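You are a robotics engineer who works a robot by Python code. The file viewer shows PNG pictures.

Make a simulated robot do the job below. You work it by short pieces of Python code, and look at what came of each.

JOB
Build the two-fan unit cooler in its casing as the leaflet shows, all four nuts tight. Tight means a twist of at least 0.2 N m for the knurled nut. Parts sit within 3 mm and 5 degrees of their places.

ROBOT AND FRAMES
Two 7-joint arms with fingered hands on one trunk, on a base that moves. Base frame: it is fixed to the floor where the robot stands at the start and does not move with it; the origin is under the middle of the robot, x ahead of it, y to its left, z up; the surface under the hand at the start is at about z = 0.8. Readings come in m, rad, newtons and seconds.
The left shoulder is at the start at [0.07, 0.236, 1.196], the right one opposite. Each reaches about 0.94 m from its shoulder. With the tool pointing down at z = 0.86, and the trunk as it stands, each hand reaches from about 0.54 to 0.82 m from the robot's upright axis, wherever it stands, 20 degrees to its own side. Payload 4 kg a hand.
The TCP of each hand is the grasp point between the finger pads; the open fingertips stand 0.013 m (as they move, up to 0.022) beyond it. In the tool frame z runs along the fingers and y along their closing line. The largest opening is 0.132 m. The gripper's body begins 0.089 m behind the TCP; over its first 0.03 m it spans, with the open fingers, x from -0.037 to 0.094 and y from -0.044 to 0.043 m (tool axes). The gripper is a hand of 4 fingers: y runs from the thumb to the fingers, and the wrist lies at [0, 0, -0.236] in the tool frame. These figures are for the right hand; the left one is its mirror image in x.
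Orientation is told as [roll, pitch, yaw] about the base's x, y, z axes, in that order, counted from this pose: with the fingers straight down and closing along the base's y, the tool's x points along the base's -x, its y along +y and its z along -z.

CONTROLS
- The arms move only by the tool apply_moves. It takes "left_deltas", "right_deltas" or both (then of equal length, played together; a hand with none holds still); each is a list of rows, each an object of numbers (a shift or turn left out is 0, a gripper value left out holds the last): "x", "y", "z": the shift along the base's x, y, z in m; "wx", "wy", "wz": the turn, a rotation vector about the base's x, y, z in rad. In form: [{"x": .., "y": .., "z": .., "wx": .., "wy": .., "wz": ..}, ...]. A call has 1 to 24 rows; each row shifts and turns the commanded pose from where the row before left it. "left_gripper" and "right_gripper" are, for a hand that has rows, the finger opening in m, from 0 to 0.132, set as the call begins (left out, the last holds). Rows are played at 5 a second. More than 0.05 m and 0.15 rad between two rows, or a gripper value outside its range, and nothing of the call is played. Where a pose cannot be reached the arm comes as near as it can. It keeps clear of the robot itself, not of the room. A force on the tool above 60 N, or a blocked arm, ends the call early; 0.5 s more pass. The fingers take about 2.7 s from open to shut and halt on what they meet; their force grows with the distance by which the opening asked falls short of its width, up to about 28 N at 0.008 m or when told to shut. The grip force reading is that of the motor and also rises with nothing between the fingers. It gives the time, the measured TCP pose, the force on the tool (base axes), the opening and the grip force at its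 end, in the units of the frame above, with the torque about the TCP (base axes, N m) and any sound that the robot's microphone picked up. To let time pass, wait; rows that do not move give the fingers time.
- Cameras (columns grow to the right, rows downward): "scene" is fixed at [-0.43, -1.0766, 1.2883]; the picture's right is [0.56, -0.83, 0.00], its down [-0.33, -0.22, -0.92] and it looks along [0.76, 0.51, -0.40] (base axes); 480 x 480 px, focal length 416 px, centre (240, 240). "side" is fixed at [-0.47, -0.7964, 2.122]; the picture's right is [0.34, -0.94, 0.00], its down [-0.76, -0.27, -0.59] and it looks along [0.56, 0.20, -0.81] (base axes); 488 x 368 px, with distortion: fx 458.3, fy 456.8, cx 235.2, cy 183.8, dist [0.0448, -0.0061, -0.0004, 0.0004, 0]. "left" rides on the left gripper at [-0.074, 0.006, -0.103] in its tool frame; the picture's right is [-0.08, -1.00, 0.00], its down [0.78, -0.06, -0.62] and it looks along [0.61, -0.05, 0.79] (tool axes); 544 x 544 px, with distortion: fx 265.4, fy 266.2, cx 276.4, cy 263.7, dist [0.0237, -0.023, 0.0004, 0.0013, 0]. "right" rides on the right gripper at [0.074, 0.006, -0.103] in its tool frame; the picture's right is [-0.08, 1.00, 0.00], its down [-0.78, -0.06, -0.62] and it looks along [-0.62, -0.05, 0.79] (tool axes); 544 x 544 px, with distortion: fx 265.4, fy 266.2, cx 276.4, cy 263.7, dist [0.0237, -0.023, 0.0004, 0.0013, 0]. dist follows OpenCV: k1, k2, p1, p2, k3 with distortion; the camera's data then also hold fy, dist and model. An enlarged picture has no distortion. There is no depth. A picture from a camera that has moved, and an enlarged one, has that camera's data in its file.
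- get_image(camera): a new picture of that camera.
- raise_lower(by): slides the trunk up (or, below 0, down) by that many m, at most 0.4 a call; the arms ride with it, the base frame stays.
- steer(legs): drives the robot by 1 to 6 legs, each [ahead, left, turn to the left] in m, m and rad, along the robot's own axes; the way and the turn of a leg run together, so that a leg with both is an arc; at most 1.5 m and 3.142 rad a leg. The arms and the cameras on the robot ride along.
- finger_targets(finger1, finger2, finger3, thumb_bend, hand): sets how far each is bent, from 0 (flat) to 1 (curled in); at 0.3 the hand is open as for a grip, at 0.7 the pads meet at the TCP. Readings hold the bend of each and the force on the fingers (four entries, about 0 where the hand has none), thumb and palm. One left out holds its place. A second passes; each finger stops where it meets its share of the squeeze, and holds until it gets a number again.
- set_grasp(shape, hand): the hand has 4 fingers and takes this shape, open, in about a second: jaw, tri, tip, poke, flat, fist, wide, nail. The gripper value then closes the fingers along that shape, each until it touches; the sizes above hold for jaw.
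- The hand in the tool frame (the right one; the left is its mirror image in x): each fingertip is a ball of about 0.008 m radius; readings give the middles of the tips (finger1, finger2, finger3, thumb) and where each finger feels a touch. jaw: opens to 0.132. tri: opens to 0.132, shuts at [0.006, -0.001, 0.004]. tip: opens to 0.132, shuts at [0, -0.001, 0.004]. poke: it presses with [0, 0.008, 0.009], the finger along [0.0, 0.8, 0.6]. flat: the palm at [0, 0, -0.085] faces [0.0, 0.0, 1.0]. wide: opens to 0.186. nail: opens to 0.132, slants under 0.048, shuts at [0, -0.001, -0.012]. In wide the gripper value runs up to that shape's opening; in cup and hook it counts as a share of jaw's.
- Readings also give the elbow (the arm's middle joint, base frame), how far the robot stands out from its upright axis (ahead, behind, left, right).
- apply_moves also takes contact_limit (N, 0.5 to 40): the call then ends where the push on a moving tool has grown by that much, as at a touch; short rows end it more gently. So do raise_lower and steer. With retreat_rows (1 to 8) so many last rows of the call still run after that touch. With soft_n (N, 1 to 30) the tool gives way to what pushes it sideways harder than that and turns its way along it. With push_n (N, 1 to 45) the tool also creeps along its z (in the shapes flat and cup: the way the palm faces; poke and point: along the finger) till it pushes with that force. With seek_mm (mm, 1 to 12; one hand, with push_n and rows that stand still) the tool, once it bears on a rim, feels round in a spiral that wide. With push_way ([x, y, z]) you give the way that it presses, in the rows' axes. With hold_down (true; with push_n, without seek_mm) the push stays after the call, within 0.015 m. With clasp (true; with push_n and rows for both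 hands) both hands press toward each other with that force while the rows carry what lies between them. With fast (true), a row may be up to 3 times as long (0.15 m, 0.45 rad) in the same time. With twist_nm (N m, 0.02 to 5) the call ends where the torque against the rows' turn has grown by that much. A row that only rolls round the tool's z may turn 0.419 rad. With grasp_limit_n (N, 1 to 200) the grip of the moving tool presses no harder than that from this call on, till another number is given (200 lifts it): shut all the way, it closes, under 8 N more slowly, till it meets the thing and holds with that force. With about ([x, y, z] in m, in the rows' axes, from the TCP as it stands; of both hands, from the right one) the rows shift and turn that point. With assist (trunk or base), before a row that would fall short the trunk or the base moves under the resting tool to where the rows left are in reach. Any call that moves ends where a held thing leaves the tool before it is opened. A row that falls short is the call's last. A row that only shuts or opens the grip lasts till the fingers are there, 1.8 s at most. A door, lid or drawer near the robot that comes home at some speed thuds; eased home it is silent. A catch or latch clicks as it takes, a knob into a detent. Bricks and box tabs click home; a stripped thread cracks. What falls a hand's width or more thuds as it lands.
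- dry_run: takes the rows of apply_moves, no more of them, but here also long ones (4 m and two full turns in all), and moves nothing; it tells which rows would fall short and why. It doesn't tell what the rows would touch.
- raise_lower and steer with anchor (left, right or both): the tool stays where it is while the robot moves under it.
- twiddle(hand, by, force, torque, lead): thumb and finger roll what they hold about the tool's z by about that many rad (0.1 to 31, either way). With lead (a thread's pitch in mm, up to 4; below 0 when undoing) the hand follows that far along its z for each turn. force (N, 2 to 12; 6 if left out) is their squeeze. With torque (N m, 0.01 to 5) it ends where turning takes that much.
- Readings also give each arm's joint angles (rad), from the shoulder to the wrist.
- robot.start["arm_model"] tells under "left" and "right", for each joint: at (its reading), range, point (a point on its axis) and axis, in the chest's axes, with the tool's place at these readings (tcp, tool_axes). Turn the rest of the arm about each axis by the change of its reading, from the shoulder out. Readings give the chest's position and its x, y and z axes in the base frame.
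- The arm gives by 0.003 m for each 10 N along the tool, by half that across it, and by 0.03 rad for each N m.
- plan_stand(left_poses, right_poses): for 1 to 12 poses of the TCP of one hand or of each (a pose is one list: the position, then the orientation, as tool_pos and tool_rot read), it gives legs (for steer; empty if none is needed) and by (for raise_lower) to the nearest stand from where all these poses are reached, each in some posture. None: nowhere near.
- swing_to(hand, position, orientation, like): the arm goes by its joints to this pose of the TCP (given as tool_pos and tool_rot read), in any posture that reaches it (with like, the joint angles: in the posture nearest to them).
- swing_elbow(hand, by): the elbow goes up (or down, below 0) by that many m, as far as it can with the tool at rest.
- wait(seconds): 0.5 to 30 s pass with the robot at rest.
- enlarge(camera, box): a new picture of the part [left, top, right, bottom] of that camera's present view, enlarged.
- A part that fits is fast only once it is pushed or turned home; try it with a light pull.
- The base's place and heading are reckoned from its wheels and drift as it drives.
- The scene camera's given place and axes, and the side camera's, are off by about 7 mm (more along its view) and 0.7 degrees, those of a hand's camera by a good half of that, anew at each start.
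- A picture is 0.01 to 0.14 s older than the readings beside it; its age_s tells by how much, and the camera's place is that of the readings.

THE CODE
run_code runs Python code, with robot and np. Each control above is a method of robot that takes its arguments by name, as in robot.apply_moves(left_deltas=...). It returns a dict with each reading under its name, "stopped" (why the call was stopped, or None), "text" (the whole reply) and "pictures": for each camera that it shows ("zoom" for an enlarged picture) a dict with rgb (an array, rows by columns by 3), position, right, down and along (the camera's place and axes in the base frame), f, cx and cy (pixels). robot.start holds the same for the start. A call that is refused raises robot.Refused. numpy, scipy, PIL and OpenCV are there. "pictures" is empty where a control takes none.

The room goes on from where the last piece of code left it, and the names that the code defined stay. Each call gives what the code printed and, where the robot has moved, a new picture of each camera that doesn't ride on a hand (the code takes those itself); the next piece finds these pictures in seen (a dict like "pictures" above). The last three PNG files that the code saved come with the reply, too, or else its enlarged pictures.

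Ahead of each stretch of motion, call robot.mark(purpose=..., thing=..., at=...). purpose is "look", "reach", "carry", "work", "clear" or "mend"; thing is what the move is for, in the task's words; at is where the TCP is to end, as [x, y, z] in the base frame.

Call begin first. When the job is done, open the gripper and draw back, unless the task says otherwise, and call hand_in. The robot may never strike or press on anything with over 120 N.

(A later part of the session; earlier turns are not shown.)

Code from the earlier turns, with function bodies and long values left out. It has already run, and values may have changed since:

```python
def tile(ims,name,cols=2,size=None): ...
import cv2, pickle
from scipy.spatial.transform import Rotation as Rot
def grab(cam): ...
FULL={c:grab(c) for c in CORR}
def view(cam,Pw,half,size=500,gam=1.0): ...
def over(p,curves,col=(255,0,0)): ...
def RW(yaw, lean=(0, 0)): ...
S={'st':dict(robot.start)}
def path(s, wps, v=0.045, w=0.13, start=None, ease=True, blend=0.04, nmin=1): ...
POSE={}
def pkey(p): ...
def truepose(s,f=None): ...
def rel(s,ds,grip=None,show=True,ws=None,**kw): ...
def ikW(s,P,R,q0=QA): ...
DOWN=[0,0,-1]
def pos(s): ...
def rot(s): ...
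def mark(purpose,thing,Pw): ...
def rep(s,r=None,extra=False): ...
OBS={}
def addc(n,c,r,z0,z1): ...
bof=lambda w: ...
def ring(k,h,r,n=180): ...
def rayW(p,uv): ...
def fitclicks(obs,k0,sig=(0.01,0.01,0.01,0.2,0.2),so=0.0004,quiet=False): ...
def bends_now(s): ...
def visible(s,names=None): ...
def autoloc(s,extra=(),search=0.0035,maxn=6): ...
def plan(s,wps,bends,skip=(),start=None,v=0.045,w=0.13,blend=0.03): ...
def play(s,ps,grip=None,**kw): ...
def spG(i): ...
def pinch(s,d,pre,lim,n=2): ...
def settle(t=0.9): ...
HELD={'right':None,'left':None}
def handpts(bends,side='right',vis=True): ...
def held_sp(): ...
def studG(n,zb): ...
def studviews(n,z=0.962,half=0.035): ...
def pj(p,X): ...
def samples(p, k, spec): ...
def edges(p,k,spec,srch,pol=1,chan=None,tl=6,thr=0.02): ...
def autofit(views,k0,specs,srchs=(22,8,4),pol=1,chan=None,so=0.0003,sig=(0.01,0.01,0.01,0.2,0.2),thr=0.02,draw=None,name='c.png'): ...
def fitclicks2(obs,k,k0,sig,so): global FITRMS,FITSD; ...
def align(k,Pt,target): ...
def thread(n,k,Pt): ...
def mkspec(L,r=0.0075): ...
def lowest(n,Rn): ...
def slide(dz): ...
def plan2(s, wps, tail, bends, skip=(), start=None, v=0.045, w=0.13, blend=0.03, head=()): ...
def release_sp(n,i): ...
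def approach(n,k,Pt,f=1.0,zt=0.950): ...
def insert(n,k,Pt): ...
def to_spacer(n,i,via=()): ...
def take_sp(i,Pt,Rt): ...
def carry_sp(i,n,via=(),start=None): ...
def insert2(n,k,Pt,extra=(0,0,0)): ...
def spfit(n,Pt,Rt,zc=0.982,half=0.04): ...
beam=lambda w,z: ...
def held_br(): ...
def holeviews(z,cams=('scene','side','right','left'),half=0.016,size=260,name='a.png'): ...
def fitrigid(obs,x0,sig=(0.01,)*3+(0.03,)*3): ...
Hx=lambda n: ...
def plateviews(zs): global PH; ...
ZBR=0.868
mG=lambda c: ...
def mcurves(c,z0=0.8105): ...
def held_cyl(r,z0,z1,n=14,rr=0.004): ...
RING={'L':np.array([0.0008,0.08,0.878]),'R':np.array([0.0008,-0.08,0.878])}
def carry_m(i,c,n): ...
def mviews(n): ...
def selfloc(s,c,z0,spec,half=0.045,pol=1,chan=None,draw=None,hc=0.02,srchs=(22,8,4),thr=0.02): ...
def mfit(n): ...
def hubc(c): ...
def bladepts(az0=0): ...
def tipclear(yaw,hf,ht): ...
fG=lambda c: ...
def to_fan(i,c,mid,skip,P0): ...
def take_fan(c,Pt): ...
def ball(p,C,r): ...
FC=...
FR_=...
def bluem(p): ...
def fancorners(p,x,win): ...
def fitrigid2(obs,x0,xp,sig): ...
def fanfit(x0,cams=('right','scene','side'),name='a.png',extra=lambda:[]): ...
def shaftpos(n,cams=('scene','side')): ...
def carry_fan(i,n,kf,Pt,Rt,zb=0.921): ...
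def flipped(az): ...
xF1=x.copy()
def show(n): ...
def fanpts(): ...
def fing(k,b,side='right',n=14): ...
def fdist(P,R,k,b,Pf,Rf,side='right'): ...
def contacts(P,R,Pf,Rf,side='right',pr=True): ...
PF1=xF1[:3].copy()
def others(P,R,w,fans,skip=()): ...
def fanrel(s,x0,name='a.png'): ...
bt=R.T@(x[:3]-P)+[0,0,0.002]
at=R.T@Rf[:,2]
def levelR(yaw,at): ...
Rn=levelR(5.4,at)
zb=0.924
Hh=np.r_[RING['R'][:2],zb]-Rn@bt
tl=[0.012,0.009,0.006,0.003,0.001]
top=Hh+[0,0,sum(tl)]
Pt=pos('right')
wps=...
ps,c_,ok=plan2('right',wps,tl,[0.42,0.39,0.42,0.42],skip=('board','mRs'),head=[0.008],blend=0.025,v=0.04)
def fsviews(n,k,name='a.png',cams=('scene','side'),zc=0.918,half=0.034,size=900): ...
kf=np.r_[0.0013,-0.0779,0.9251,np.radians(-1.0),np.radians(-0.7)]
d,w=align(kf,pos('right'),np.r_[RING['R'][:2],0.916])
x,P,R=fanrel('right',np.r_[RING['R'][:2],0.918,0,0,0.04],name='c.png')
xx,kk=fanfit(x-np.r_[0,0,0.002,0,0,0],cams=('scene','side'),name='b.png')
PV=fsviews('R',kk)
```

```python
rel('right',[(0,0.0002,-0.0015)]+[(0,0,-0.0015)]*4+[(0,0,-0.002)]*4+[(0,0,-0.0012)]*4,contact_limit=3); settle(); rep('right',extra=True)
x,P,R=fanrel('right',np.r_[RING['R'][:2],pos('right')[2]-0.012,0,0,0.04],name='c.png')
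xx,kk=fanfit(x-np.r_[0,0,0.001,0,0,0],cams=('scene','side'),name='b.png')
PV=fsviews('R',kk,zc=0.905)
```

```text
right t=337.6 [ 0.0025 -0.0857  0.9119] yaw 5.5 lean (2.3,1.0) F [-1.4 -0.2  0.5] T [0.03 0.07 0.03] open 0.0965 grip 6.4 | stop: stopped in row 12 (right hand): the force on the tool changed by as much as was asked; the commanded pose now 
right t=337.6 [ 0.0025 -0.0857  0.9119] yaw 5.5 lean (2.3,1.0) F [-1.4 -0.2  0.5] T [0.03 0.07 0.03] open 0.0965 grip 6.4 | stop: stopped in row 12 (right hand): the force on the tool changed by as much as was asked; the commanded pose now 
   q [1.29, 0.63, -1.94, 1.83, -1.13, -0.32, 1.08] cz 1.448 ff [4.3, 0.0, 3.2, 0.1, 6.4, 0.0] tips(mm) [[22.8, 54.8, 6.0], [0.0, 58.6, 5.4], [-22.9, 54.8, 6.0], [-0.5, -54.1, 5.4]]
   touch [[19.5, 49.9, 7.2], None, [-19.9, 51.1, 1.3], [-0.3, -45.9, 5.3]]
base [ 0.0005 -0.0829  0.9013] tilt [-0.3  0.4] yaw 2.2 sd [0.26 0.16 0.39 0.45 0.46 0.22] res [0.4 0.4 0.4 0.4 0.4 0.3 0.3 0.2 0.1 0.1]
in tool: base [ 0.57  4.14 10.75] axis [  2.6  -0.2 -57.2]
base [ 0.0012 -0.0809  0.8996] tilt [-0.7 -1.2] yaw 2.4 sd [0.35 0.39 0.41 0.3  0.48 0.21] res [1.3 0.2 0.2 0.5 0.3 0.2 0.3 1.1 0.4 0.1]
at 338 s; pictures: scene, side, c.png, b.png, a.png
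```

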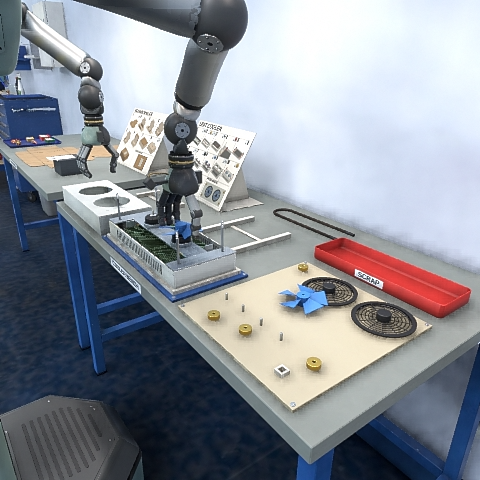

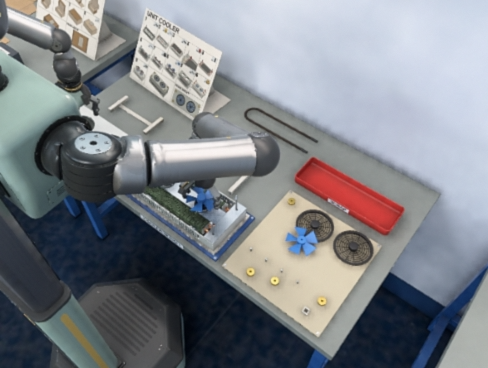

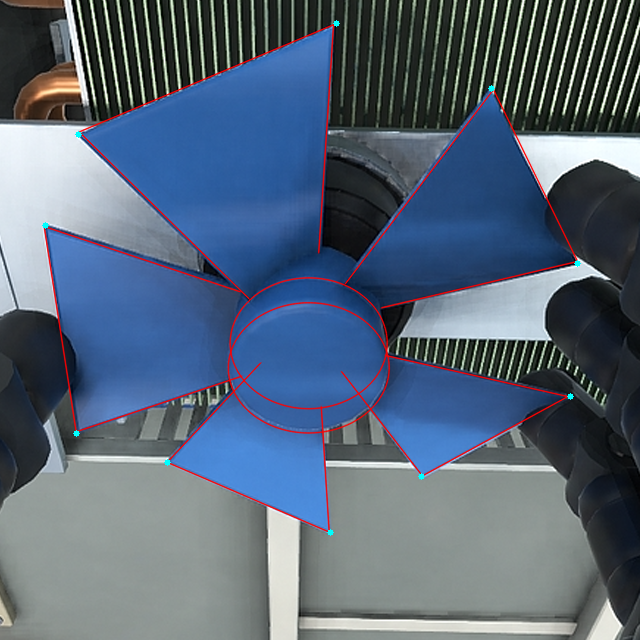

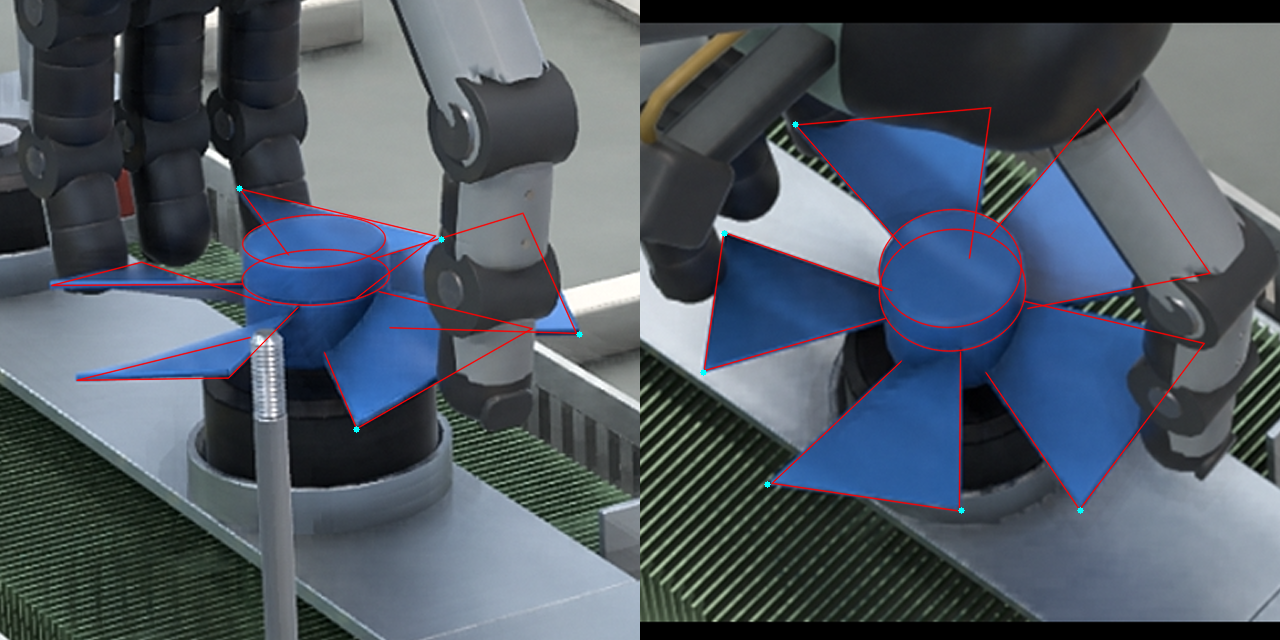

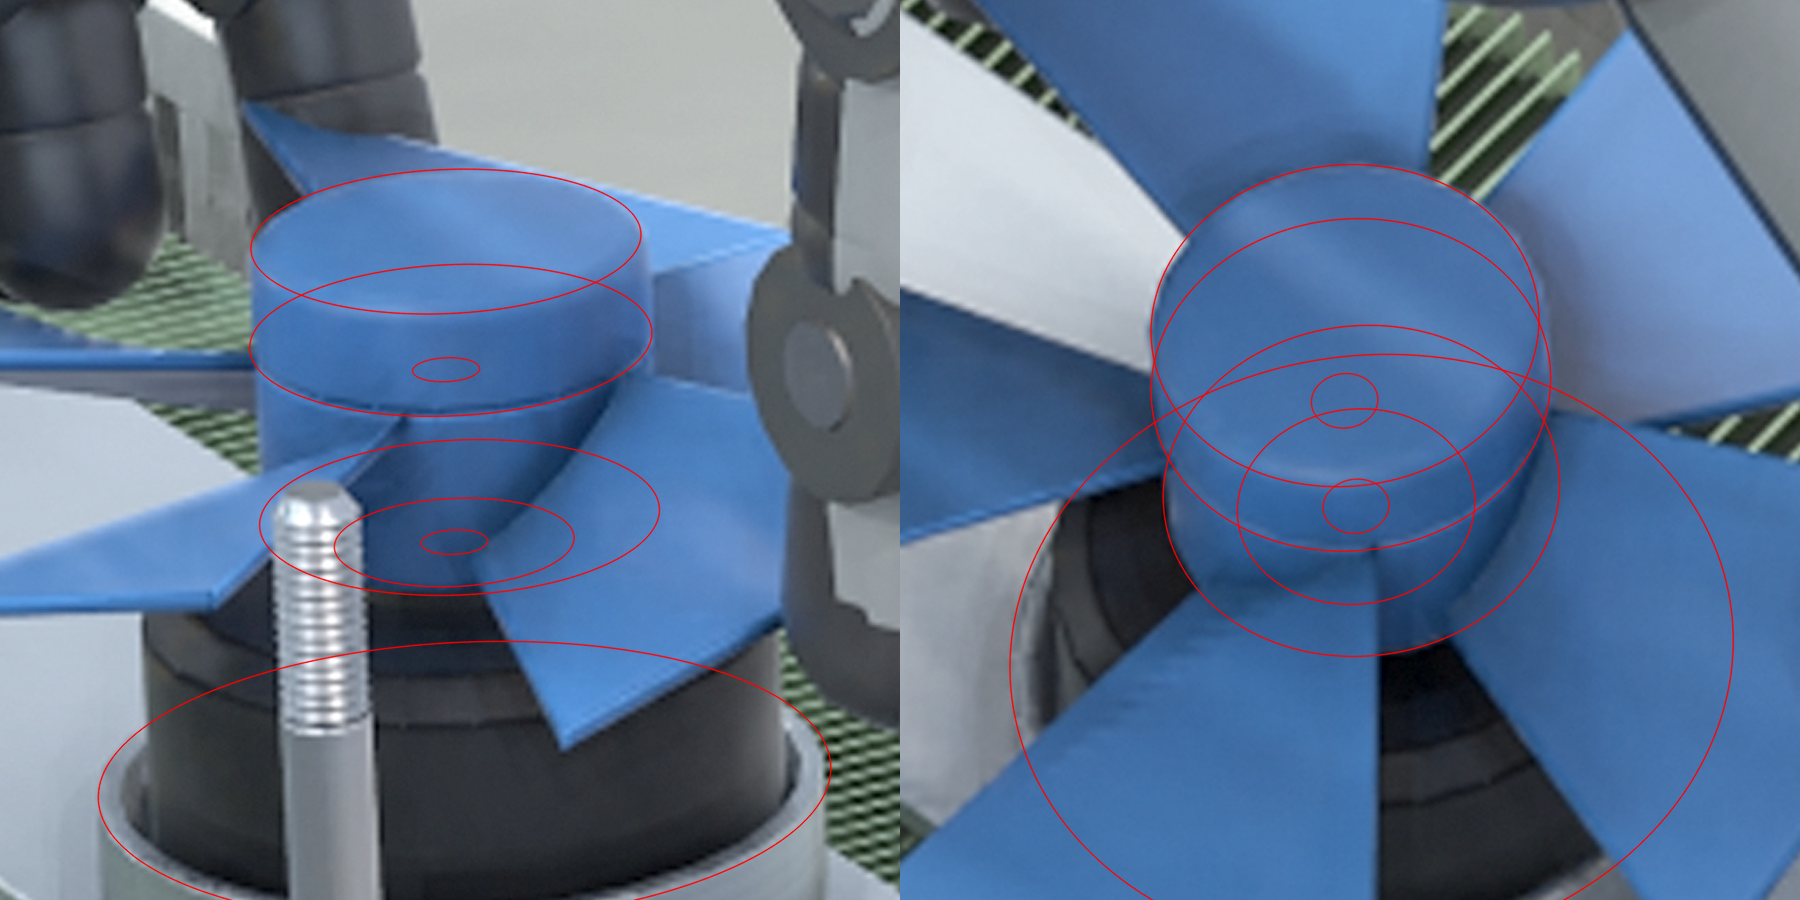

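```python
HELD['right']=None
mark('work','fan 2',np.r_[RING['R'][:2],0.935])
rel('right',[(0,0,0)],grip=0.106); print(S['st']['right_shape'] if 'right_shape' in S['st'] else '')
off=pos('right')+rot('right')@np.array([0.0005,0.004,0])   # fan axis in reading coordinates
Rv=RW(5.5); Pv=np.r_[off[:2],0.9415]+Rv@[0,0.001,0]
ps=path('right',[(pos('right')+[0,0,0.018],None),(Pv,Rv)],v=0.008,blend=0.005)
play('right',ps)
rel('right',[(0,0,0)]*2,grip=0.0,grasp_limit_n=12); settle(); rep('right',extra=True)
PV=fsviews('R',kk,zc=0.92)
```

```text
right t=339.1 [ 0.003  -0.0859  0.9118] yaw 5.5 lean (2.3,1.0) F [-0.2 -0.3 -0.4] T [ 0.04 -0.02  0.02] open 0.1063 grip 0.1 | stop: -
jaw
right t=340.6 [ 0.0015 -0.0812  0.9407] yaw 5.6 lean (0.3,0.4) F [-0.1  0.4 -0.2] T [-0.01  0.01  0.02] open 0.1059 grip 0.0 | stop: -
right t=345.5 [ 0.0011 -0.0812  0.9406] yaw 5.6 lean (0.4,0.4) F [-0.3 -0.3  0.3] T [ 0.01  0.   -0.03] open 0.0 grip 12.1 | stop: -
right t=345.5 [ 0.0011 -0.0812  0.9406] yaw 5.6 lean (0.4,0.4) F [-0.3 -0.3  0.3] T [ 0.01  0.   -0.03] open 0.0 grip 12.1 | stop: -
   q [1.33, 0.66, -1.91, 1.92, -1.18, -0.35, 1.15] cz 1.448 ff [0.0, 0.0, 0.0, 0.0, 0.0, 0.0] tips(mm) [[23.2, 2.9, 4.7], [0.7, 5.3, 5.7], [-23.9, 3.0, 5.1], [-0.1, -9.1, 3.0]]
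   meanF [ 0.  -0.1  0.1]
at 345 s; pictures: scene, side, a.png
```

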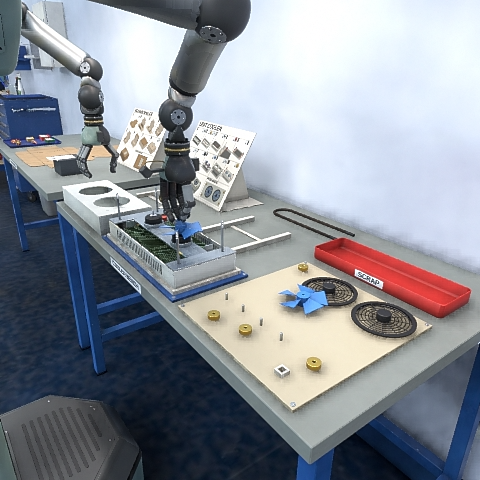

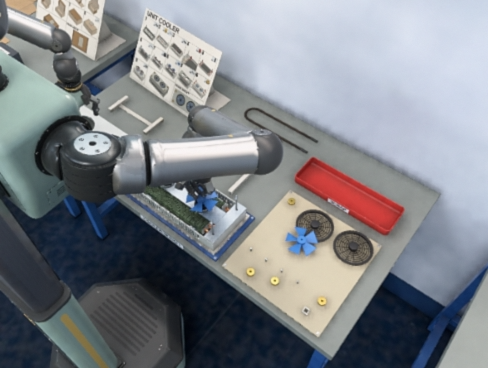

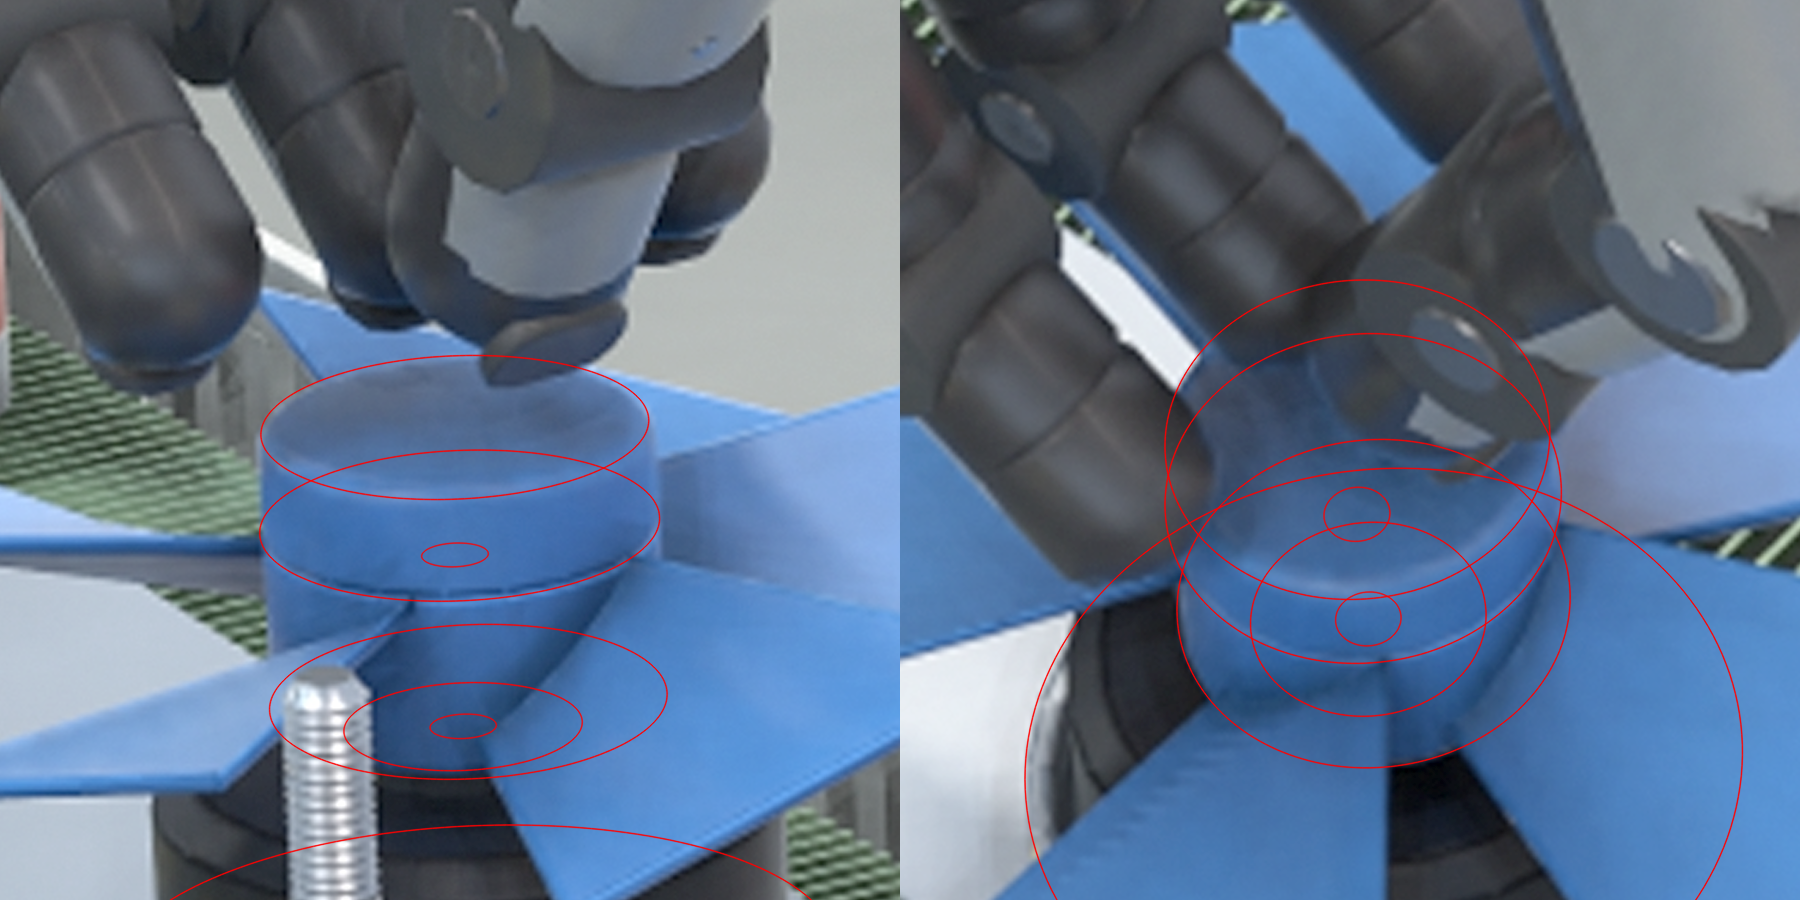

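```python
rel('right',[(0,0,-0.0015)]*5,contact_limit=3); rep('right',extra=True)
r=rel('right',[(0,0,0)]*5,push_n=18,push_way=DOWN); rep('right',extra=True)
print([l for l in r['text'].split('\n') if 'heard' in l or 'sound' in l])
PV=fsviews('R',kk,zc=0.915)
```

```text
right t=346.7 [ 0.0015 -0.0813  0.9357] yaw 5.6 lean (0.4,0.4) F [0.2 0.4 2.5] T [ 0.01 -0.01  0.02] open 0.0 grip 12.3 | stop: -
right t=346.7 [ 0.0015 -0.0813  0.9357] yaw 5.6 lean (0.4,0.4) F [0.2 0.4 2.5] T [ 0.01 -0.01  0.02] open 0.0 grip 12.3 | stop: -
   q [1.31, 0.65, -1.91, 1.91, -1.17, -0.35, 1.13] cz 1.448 ff [0.0, 0.0, 0.1, 0.1, 0.0, 0.1] tips(mm) [[22.5, -2.5, 1.2], [-0.2, 6.7, 5.8], [-22.6, -1.6, 2.5], [-0.2, -6.5, 2.3]]
right t=347.9 [ 0.0009 -0.0799  0.9316] yaw 5.6 lean (0.3,0.3) F [-3.1 -0.  17.7] T [0.04 0.   0.07] open 0.0 grip 12.2 | stop: -
   more: {'heard': 'snap'}
right t=347.9 [ 0.0009 -0.0799  0.9316] yaw 5.6 lean (0.3,0.3) F [-3.1 -0.  17.7] T [0.04 0.   0.07] open 0.0 grip 12.2 | stop: -
   q [1.31, 0.65, -1.91, 1.9, -1.16, -0.35, 1.12] cz 1.4466 ff [0.0, 0.0, 0.0, 0.1, 0.0, 0.0] tips(mm) [[22.5, -2.5, 1.2], [-0.6, 6.2, 5.0], [-22.6, -1.6, 2.5], [-0.2, -6.5, 2.3]]
   meanF [-2.2  0.7 12.7]   more: {'heard': 'snap'}
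['heard: snap']
at 348 s; pictures: scene, side, a.png
```

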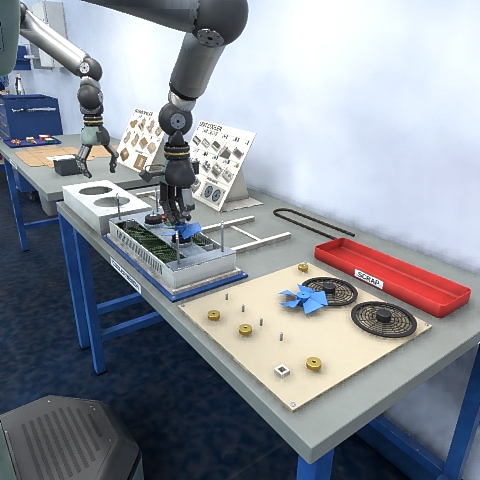

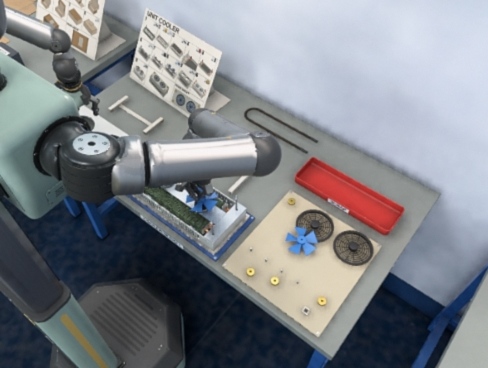

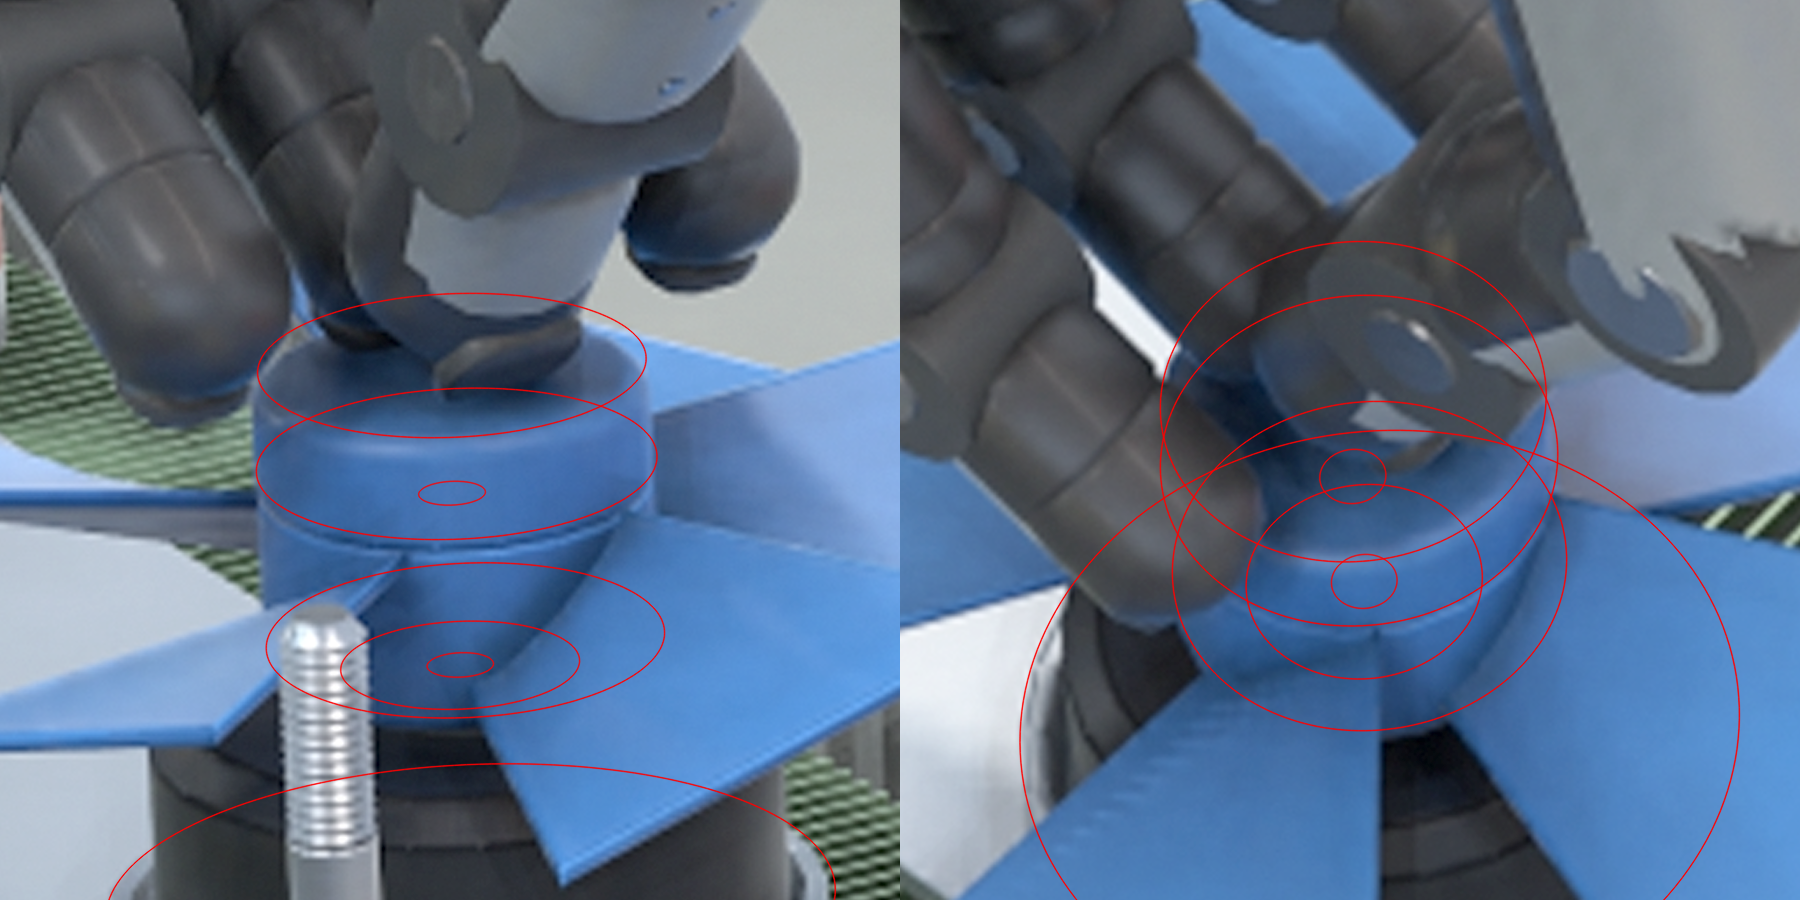

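```python
addc('fanR',RING['R'][:2],0.054,0.898,0.913); addc('hubR',RING['R'][:2],0.015,0.898,0.921)
xa,ka=None,None
PV=[view(cam,PF1-[0,0,0.008],0.066,640) for cam in ('scene','side')]; x=xF1.copy()
for win in (20,12):
    obs=sum([fancorners(p,x,win) for p in PV],[]); x,res,sd=fitrigid2(obs,x,xF1,(0.004,)*3+(0.15,)*3)
print(x,xF1,sd,res); xF1=x; PF1=x[:3].copy(); RF1=Rot.from_rotvec(x[3:]).as_matrix(); print(RF1[:,2])
for yaw in (-16,-13,-10,-8,-6,-4,52,56,60,-84,-88,-92):
    R=RW(yaw); P=np.r_[PF1[:2],0.8245]-R@[0,0.001,0]; c=contacts(P,R,PF1,RF1,pr=False)
    print('yaw',yaw,[(round(b,3),round(t[2]*1000,1)) for b,t,n in c],others(P,R,0.106,{'fan1':(PF1,RF1)}))
```

```text
[ 0.1186 -0.4006  0.8334  2.194   2.2349  0.0196] [ 0.1185 -0.4012  0.8335  2.1912  2.2487  0.0427] [0.25 0.19 0.33 0.2  0.34 0.38] [0.3 0.3 0.9 0.9 0.4 0.3 0.7 0.6 0.1 0.2 0.6 0.5 0.7 0.1 0.  0.3 0.2 0.2]
[ 0.0157  0.0022 -0.9999]
yaw -16 [(np.float64(0.413), np.float64(3.7)), (np.float64(0.498), np.float64(5.4)), (np.float64(0.414), np.float64(-4.1)), (np.float64(0.412), np.float64(0.6))] [('g1/f3', np.float64(-5.5)), ('fan1/f3', np.float64(4.0)), ('fan1/f1', np.float64(4.5)), ('fan1/f4', np.float64(5.1)), ('fan1/f2', np.float64(5.6))]
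yaw -13 [(np.float64(0.418), np.float64(2.8)), (np.float64(0.436), np.float64(5.5)), (np.float64(0.407), np.float64(-5.0)), (np.float64(0.411), np.float64(-0.5))] [('g1/f3', np.float64(-2.4)), ('fan1/f3', np.float64(3.1)), ('fan1/f2', np.float64(3.1)), ('fan1/f4', np.float64(4.9)), ('fan1/f1', np.float64(5.3))]
yaw -10 [(np.float64(0.421), np.float64(2.0)), (np.float64(0.386), np.float64(5.6)), (np.float64(0.398), np.float64(-5.8)), (np.float64(0.409), np.float64(-1.3))] [('g1/f3', np.float64(0.7)), ('fan1/f2', np.float64(0.8)), ('fan1/f3', np.float64(2.3)), ('fan1/f4', np.float64(4.6)), ('fan1/f1', np.float64(5.8))]
yaw -8 [(np.float64(0.423), np.float64(1.3)), (np.float64(0.376), np.float64(5.6)), (np.float64(0.396), np.float64(-5.8)), (np.float64(0.408), np.float64(-1.8))] [('fan1/f2', np.float64(-0.5)), ('fan1/f3', np.float64(2.3)), ('g1/f3', np.float64(2.9)), ('fan1/f4', np.float64(4.2)), ('fan1/f1', np.float64(6.1))]
yaw -6 [(np.float64(0.424), np.float64(0.9)), (np.float64(0.37), np.float64(5.6)), (np.float64(0.398), np.float64(-5.8)), (np.float64(0.405), np.float64(-2.6))] [('fan1/f2', np.float64(-1.4)), ('fan1/f3', np.float64(2.6)), ('fan1/f4', np.float64(3.8)), ('g1/f3', np.float64(4.9)), ('fan1/f1', np.float64(6.3))]
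yaw -4 [(np.float64(0.425), np.float64(0.4)), (np.float64(0.368), np.float64(5.6)), (np.float64(0.403), np.float64(-5.8)), (np.float64(0.402), np.float64(-3.1))] [('fan1/f2', np.float64(-1.8)), ('fan1/f3', np.float64(3.3)), ('fan1/f4', np.float64(3.3)), ('fan1/f1', np.float64(6.5)), ('g1/f3', np.float64(7.0))]
yaw 52 [(np.float64(0.407), np.float64(5.5)), (np.float64(0.454), np.float64(-4.8)), (np.float64(0.42), np.float64(-2.0)), (np.float64(0.41), np.float64(0.7))] [('g1/f4', np.float64(-8.5)), ('fan1/f2', np.float64(3.3)), ('fan1/f1', np.float64(3.6)), ('fan1/f4', np.float64(4.8)), ('fan1/f3', np.float64(5.2))]
yaw 56 [(np.float64(0.414), np.float64(4.5)), (np.float64(0.503), np.float64(6.0)), (np.float64(0.415), np.float64(-3.1)), (np.float64(0.411), np.float64(-0.3))] [('g1/f4', np.float64(-8.5)), ('fan1/f3', np.float64(4.1)), ('fan1/f1', np.float64(4.7)), ('fan1/f4', np.float64(4.8)), ('fan1/f2', np.float64(5.9))]
yaw 60 [(np.float64(0.42), np.float64(3.3)), (np.float64(0.417), np.float64(6.5)), (np.float64(0.405), np.float64(-4.3)), (np.float64(0.41), np.float64(-1.6))] [('g1/f4', np.float64(-8.5)), ('fan1/f2', np.float64(2.7)), ('fan1/f3', np.float64(2.8)), ('fan1/f4', np.float64(4.6)), ('fan1/f1', np.float64(5.7))]
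yaw -84 [(np.float64(0.418), np.float64(1.7)), (np.float64(0.412), np.float64(4.9)), (np.float64(0.405), np.float64(-5.5)), (np.float64(0.411), np.float64(-0.2))] [('g1/f1', np.float64(-8.5)), ('g1/f2', np.float64(-8.5)), ('g1/f3', np.float64(-8.5)), ('g1k/f2', np.float64(-0.6)), ('g1k/f3', np.float64(2.2)), ('fan1/f2', np.float64(2.3)), ('fan1/f3', np.float64(2.8)), ('fan1/f4', np.float64(4.9)), ('fan1/f1', np.float64(5.3))]
yaw -88 [(np.float64(0.412), np.float64(3.0)), (np.float64(0.502), np.float64(4.9)), (np.float64(0.414), np.float64(-4.2)), (np.float64(0.412), np.float64(0.8))] [('g1/f1', np.float64(-8.5)), ('g1/f2', np.float64(-8.5)), ('g1/f3', np.float64(-8.5)), ('g1k/f2', np.float64(-1.8)), ('fan1/f3', np.float64(4.0)), ('fan1/f1', np.float64(4.3)), ('fan1/f4', np.float64(5.2)), ('fan1/f2', np.float64(5.7)), ('g1k/f3', np.float64(6.2))]
yaw -92 [(np.float64(0.403), np.float64(4.2)), (np.float64(0.453), np.float64(-5.9)), (np.float64(0.421), np.float64(-2.9)), (np.float64(0.412), np.float64(2.0))] [('g1/f1', np.float64(-8.5)), ('g1/f2', np.float64(-8.5)), ('g1/f3', np.float64(-8.5)), ('g1k/f2', np.float64(-1.8)), ('fan1/f1', np.float64(3.0)), ('fan1/f2', np.float64(3.2)), ('fan1/f3', np.float64(5.1)), ('fan1/f4', np.float64(5.1)), ('g1k/f1', np.float64(6.7))]
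at 348 s; pictures: 1309_zoom.png, 1310_zoom.png
```

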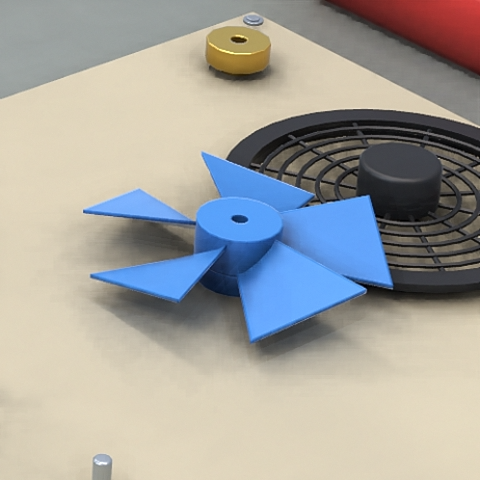

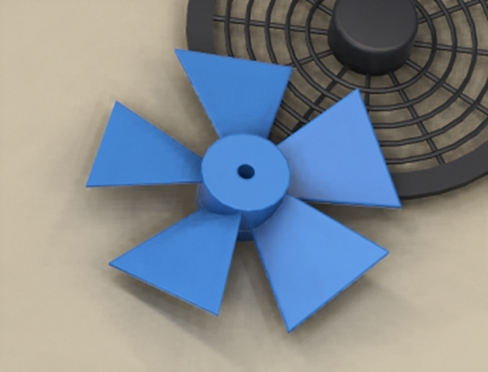

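```python
Rx=lambda a:Rot.from_rotvec([np.radians(a),0,0]).as_matrix()
Ry=lambda a:Rot.from_rotvec([0,np.radians(a),0]).as_matrix()
RgR=RW(-7); PgR=np.r_[PF1[:2],0.8255]-RgR@[0,0.002,0]
Tr=(RF1.T@(PgR-PF1),RF1.T@RgR)    # right tool in the fan frame
def leftgrip(k,d=1.0,depth=0.0075):
    R=RW(53.55+72*k+90+d); return (R@np.array([0,-0.0015,-depth]),R)
def handgap(TL_,TR_,bl,br):
    hl,hr=HELD['left'],HELD['right']; HELD['left']=HELD['right']=None
    A,ra=handpts(bl,'left'); B,rb=handpts(br,'right'); HELD['left'],HELD['right']=hl,hr
    A=A@TL_[1].T+TL_[0]; B=B@TR_[1].T+TR_[0]
    return (np.linalg.norm(A[:,None]-B[None],axis=2)-ra[:,None]-rb[None]).min()
for k in range(5):
    Tl=leftgrip(k); print(k,'gap',round(handgap(Tl,Tr,[0.41,0.38,0.41,0.41],[0.425,0.35,0.4,0.41])*1000,1),round(handgap(Tl,Tr,[0.38]*4,[0.425,0.35,0.4,0.41])*1000,1),round(handgap(Tl,Tr,[0.41,0.38,0.41,0.41],[0.36]*4)*1000,1))
qR=np.array(S['st']['right_joint angles']); qL=np.array(S['st']['left_joint angles'])
for k in range(5):
  Tl=leftgrip(k)
  if handgap(Tl,Tr,[0.38]*4,[0.425,0.35,0.4,0.41])<0.004: continue
  for C in ([0.0,0.08,1.05],[0.04,0.08,1.10]):
    for el in (90,):
      for ph in (-60,-30,0,30,60,90):
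        Rr_=Ry(ph)@Rx(el)@RW(0); Rf=Rr_@Tr[1].T; Pf=np.array(C)
        Pr_=Pf+Rf@Tr[0]; Pl_=Pf+Rf@Tl[0]; Rl_=Rf@Tl[1]
        a=ikW('right',Pr_,Rr_,q0=[1.0,0.5,-1.2,1.6,-0.5,0.5,0]); b=ikW('left',Pl_,Rl_,q0=[1.0,0.5,-1.2,1.6,-0.5,0.5,0])
        Rd_=Rx(90)@Rl_
        print(k,C,ph,'R',np.round(a[0],2),'%.0e'%a[1],'L',np.round(b[0],2),'%.0e'%b[1],'yaw after %.0f'%np.degrees(np.arctan2(-Rd_[0,1],Rd_[1,1])))
```

```text
0 gap 7.2 9.2 10.0
1 gap -1.1 2.1 4.7
2 gap -7.2 -6.2 -4.9
3 gap 21.8 24.4 24.6
4 gap -14.0 -11.0 -8.6
0 [0.0, 0.08, 1.05] -60 R [ 0.47  0.82 -1.19  1.65 -0.34  0.75 -0.52] 3e-16 L [ 0.62  0.83 -1.41  1.66 -0.18  0.74 -2.75] 1e-16 yaw after -14
0 [0.0, 0.08, 1.05] -30 R [ 0.43  0.81 -1.12  1.64 -0.4   0.74 -0.03] 3e-16 L [ 0.61  0.82 -1.37  1.65 -0.22  0.75 -2.25] 1e-16 yaw after 16
0 [0.0, 0.08, 1.05] 0 R [ 0.39  0.79 -1.06  1.64 -0.47  0.73  0.45] 2e-16 L [ 0.58  0.81 -1.33  1.64 -0.26  0.76 -1.75] 2e-16 yaw after 46
0 [0.0, 0.08, 1.05] 30 R [ 0.35  0.78 -0.99  1.64 -0.54  0.72  0.94] 2e-16 L [ 0.55  0.8  -1.29  1.63 -0.3   0.76 -1.25] 4e-16 yaw after 76
0 [0.0, 0.08, 1.05] 60 R [ 0.32  0.76 -0.92  1.63 -0.6   0.7   1.43] 2e-16 L [ 0.51  0.79 -1.23  1.62 -0.35  0.76 -0.76] 2e-16 yaw after 106
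0 [0.0, 0.08, 1.05] 90 R [ 0.29  0.74 -0.86  1.63 -0.66  0.69  1.92] 2e-16 L [ 0.47  0.78 -1.17  1.62 -0.4   0.76 -0.27] 3e-16 yaw after 136
0 [0.04, 0.08, 1.1] -60 R [ 0.56  0.83 -1.15  1.68 -0.37  0.73 -0.41] 5e-16 L [ 0.73  0.84 -1.39  1.69 -0.2   0.72 -2.63] 2e-16 yaw after -14
0 [0.04, 0.08, 1.1] -30 R [ 0.52  0.82 -1.08  1.68 -0.43  0.72  0.08] 2e-16 L [ 0.71  0.83 -1.35  1.68 -0.23  0.73 -2.13] 5e-16 yaw after 16
0 [0.04, 0.08, 1.1] 0 R [ 0.48  0.8  -1.01  1.67 -0.5   0.71  0.57] 4e-16 L [ 0.69  0.82 -1.31  1.67 -0.27  0.74 -1.63] 3e-16 yaw after 46
0 [0.04, 0.08, 1.1] 30 R [ 0.44  0.78 -0.94  1.67 -0.57  0.69  1.05] 3e-16 L [ 0.65  0.81 -1.25  1.66 -0.32  0.75 -1.14] 2e-16 yaw after 76
0 [0.04, 0.08, 1.1] 60 R [ 0.4   0.76 -0.87  1.67 -0.63  0.68  1.55] 3e-16 L [ 0.61  0.8  -1.19  1.65 -0.37  0.75 -0.64] 1e-16 yaw after 106
0 [0.04, 0.08, 1.1] 90 R [ 0.38  0.74 -0.82  1.67 -0.68  0.67  2.05] 3e-16 L [ 0.56  0.79 -1.13  1.65 -0.42  0.74 -0.15] 2e-16 yaw after 136
3 [0.0, 0.08, 1.05] -60 R [ 0.47  0.82 -1.19  1.65 -0.34  0.75 -0.52] 3e-16 L [ 0.4   0.76 -1.03  1.63 -0.55  0.7   0.82] 6e-16 yaw after -158
3 [0.0, 0.08, 1.05] -30 R [ 0.43  0.81 -1.12  1.64 -0.4   0.74 -0.03] 3e-16 L [ 0.37  0.74 -0.97  1.62 -0.62  0.69  1.3 ] 3e-16 yaw after -128
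3 [0.0, 0.08, 1.05] 0 R [ 0.39  0.79 -1.06  1.64 -0.47  0.73  0.45] 2e-16 L [ 0.35  0.72 -0.92  1.61 -0.67  0.69  1.8 ] 3e-16 yaw after -98
3 [0.0, 0.08, 1.05] 30 R [ 0.35  0.78 -0.99  1.64 -0.54  0.72  0.94] 2e-16 L [ 0.33  0.7  -0.88  1.6  -0.71  0.69  2.3 ] 3e-16 yaw after -68
3 [0.0, 0.08, 1.05] 60 R [ 0.32  0.76 -0.92  1.63 -0.6   0.7   1.43] 2e-16 L [ 0.64  0.82 -1.44  1.64 -0.14  0.77  3.13] 5e-16 yaw after -38
3 [0.0, 0.08, 1.05] 90 R [ 0.29  0.74 -0.86  1.63 -0.66  0.69  1.92] 2e-16 L [ 0.61  0.82 -1.4   1.64 -0.16  0.77 -2.65] 2e-16 yaw after -8
3 [0.04, 0.08, 1.1] -60 R [ 0.56  0.83 -1.15  1.68 -0.37  0.73 -0.41] 5e-16 L [ 0.49  0.76 -0.98  1.66 -0.58  0.68  0.93] 5e-16 yaw after -158
3 [0.04, 0.08, 1.1] -30 R [ 0.52  0.82 -1.08  1.68 -0.43  0.72  0.08] 2e-16 L [ 0.46  0.74 -0.93  1.65 -0.64  0.68  1.42] 3e-16 yaw after -128
3 [0.04, 0.08, 1.1] 0 R [ 0.48  0.8  -1.01  1.67 -0.5   0.71  0.57] 4e-16 L [ 0.44  0.72 -0.88  1.64 -0.69  0.67  1.92] 2e-16 yaw after -98
3 [0.04, 0.08, 1.1] 30 R [ 0.44  0.78 -0.94  1.67 -0.57  0.69  1.05] 3e-16 L [ 0.42  0.7  -0.85  1.63 -0.72  0.67  2.42] 3e-16 yaw after -68
3 [0.04, 0.08, 1.1] 60 R [ 0.4   0.76 -0.87  1.67 -0.63  0.68  1.55] 3e-16 L [ 0.74  0.83 -1.42  1.67 -0.15  0.76 -3.04] 2e-16 yaw after -38
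3 [0.04, 0.08, 1.1] 90 R [ 0.38  0.74 -0.82  1.67 -0.68  0.67  2.05] 3e-16 L [ 0.72  0.83 -1.38  1.67 -0.18  0.75 -2.53] 1e-16 yaw after -8
at 348 s; pictures: none, as the robot has not moved
```

```python
mark('mend','fan 1',PgR)
tl=[0.010,0.006,0.003,0.001]; Hh=PgR+[0,0,0.038]
ps,c_,ok=plan2('right',[(np.array([0.005,-0.09,0.995]),None),(np.array([0.06,-0.27,0.99]),RW(-2)),(Hh+[0,0,sum(tl)+0.02],RgR),(Hh+[0,0,sum(tl)],RgR)],tl,[bof(0.114)]*4,skip=('board','hubR','fanR','mRs'),head=[0.015])
assert ok and c_>0.008
play('right',ps,grip=0.114,grasp_limit_n=10); settle(); rep('right',extra=True)
def fanrel(s,x0,name='a.png',half=0.066,wins=(34,20,12)):
    FULL[s]=grab(s); POSE.pop(pkey(FULL[s]),None); x=np.array(x0,float); Rf=Rot.from_rotvec(x[3:]).as_matrix(); p=view(s,x[:3]+Rf[:,2]*0.008,half,640)
    for win in wins:
        obs=fancorners(p,x,win); x,res,sd=fitrigid2(obs,x,x0,(0.004,)*3+(0.15,)*3)
    Rf=Rot.from_rotvec(x[3:]).as_matrix(); a=np.linspace(0,2*np.pi,60); cr=lambda h,r:np.c_[r*np.cos(a),r*np.sin(a),0*a+h]@Rf.T+x[:3]
    im=over(p,[np.array([FR_[2*j],FC[2*j],FC[2*j+1],FR_[2*j+1]])@Rf.T+x[:3] for j in range(5)]+[cr(0,0.015),cr(0,0.0027),cr(0.0225,0.0145)])
    for q,uv,_ in obs: cv2.circle(im,tuple(np.round(uv).astype(int)),3,(0,255,255),-1)
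    tile([im],name,1); P,R=truepose(s)
    print('base',x[:3],'sd',sd,'res',res); print('in tool: base',np.round(R.T@(x[:3]-P)*1000,2),'axis',np.round(np.degrees(R.T@Rf[:,2]),1)); return x,P,R
x,P,R=fanrel('right',xF1+np.r_[0,0,0.001,0,0,0])
xx,kk=fanfit(np.r_[RING['R'][:2],0.898,0,0,0.04],cams=('scene','side'),name='b.png')
```

```text
16 rows; clearance (0.0184, 'fan1') [ 0.118 -0.403  0.864] every row is in reach
right t=352.1 [ 0.1193 -0.4043  0.8571] yaw -6.9 lean (-0.2,0.3) F [ 0.4 -0.1  0.1] T [ 0.    0.   -0.01] open 0.1121 grip 0.2 | stop: -
right t=352.1 [ 0.1193 -0.4043  0.8571] yaw -6.9 lean (-0.2,0.3) F [ 0.4 -0.1  0.1] T [ 0.    0.   -0.01] open 0.1121 grip 0.2 | stop: -
   q [1.2, 0.88, -1.94, 1.02, -0.88, 0.11, 0.36] cz 1.4467 ff [0.1, 0.1, 0.0, 0.0, 0.0, 0.0] tips(mm) [[22.9, 64.3, 5.0], [-0.2, 65.2, 6.4], [-23.1, 64.4, 4.8], [0.3, -66.8, 4.1]]
base [ 0.1185 -0.4005  0.8344] sd [0.22 0.21 0.44 0.33 0.47 0.78] res [0.2 1.  0.  0.  0.3 0.3 0.2 0.1 0.1 0.3]
in tool: base [ 1.02  2.73 22.91] axis [-0.3 -0.  57.3]
base [ 0.0011 -0.0802  0.898 ] tilt [-0.9 -1. ] yaw 2.3 sd [0.39 0.49 0.43 0.34 0.49 0.27] res [0.3 0.2 0.4 0.6 0.  0.9 0.5 0.1]
at 352 s; pictures: scene, side, a.png, b.png
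```

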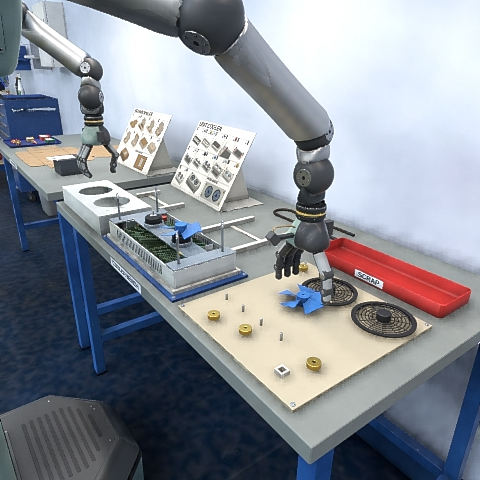

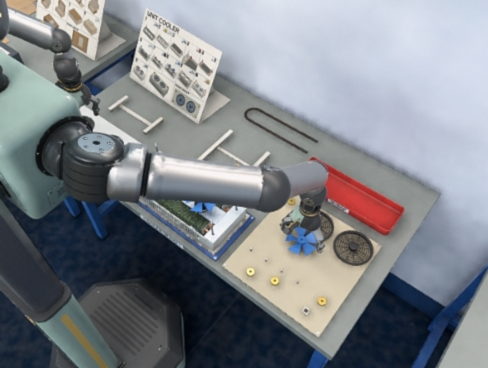

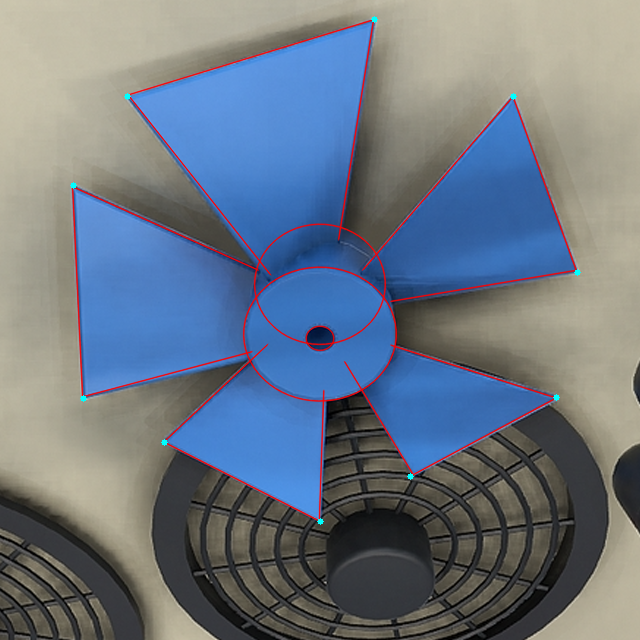

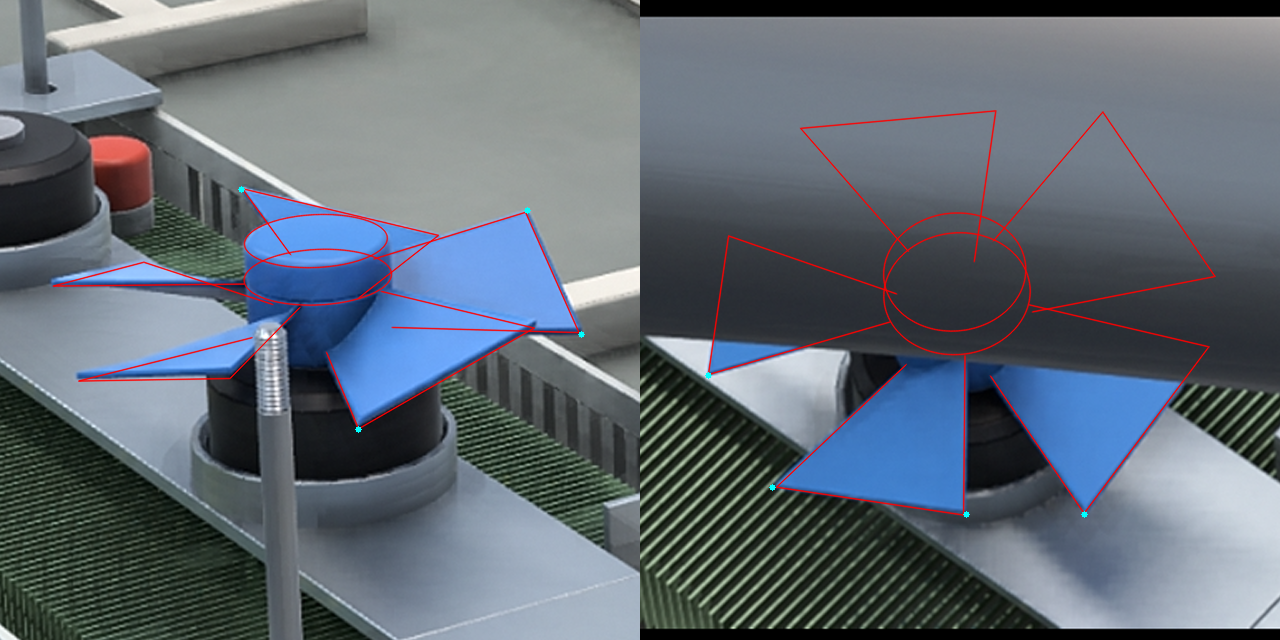

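```python
d=x[:3]-R@np.array([0.0003,0.0018,-0.0108])-P; print(d)
xy=np.r_[d[:2],0]; dz=-d[2]
steps=np.array([0.008,0.008,0.006,0.004,0.003,0.002,0.001]); steps*=dz/steps.sum()
ds=[np.array([0,0,-s_])+(xy*0.6 if i==0 else xy*0.4 if i==1 else 0) for i,s_ in enumerate(steps)]
rel('right',ds,contact_limit=2); settle(); rep('right',extra=True)
x,P,R=fanrel('right',x,wins=(20,12))
Rf=Rot.from_rotvec(x[3:]).as_matrix(); contacts(P+[0,0,0.002],R,x[:3],Rf)
tile([view(cam,PF1+[0.0,0.01,-0.005],0.09,800)['rgb'] for cam in ('scene','side')],'b.png',2)
```

```text
[-0.0005  0.001  -0.0337]
right t=354.2 [ 0.1191 -0.4026  0.8234] yaw -6.9 lean (-0.1,0.3) F [-0.1 -0.5 -0.2] T [-0.01 -0.01 -0.02] open 0.1121 grip 0.0 | stop: -
right t=354.2 [ 0.1191 -0.4026  0.8234] yaw -6.9 lean (-0.1,0.3) F [-0.1 -0.5 -0.2] T [-0.01 -0.01 -0.02] open 0.1121 grip 0.0 | stop: -
   q [1.14, 0.8, -1.98, 0.9, -0.8, 0.17, 0.37] cz 1.4469 ff [0.0, 0.0, 0.0, 0.0, 0.0, 0.1] tips(mm) [[22.9, 64.3, 5.0], [-0.2, 65.2, 6.4], [-23.1, 64.4, 4.8], [0.3, -66.8, 4.1]]
base [ 0.1183 -0.4012  0.8347] sd [0.22 0.21 0.35 0.3  0.43 0.63] res [0.2 0.5 0.7 0.1 0.2 0.3 0.3 0.1 0.2 0.2]
in tool: base [  0.41   0.47 -10.15] axis [-0.2 -0.1 57.3]
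  f1 b 0.425 w 0.0907 contact [19.  46.4  2.1] n [-0.49 -0.87 -0.06]
  f2 b 0.379 w 0.1059 contact [ 3.8 53.9  6.6] n [ 0.46 -0.85  0.25]
  f3 b 0.402 w 0.0983 contact [-20.4  49.9  -4.5] n [ 0.32 -0.93 -0.16]
  f4 b 0.402 w 0.0983 contact [ -1.6 -50.   -1.9] n [-0.17  0.98 -0.06]
at 354 s; pictures: scene, side, a.png, b.png
```

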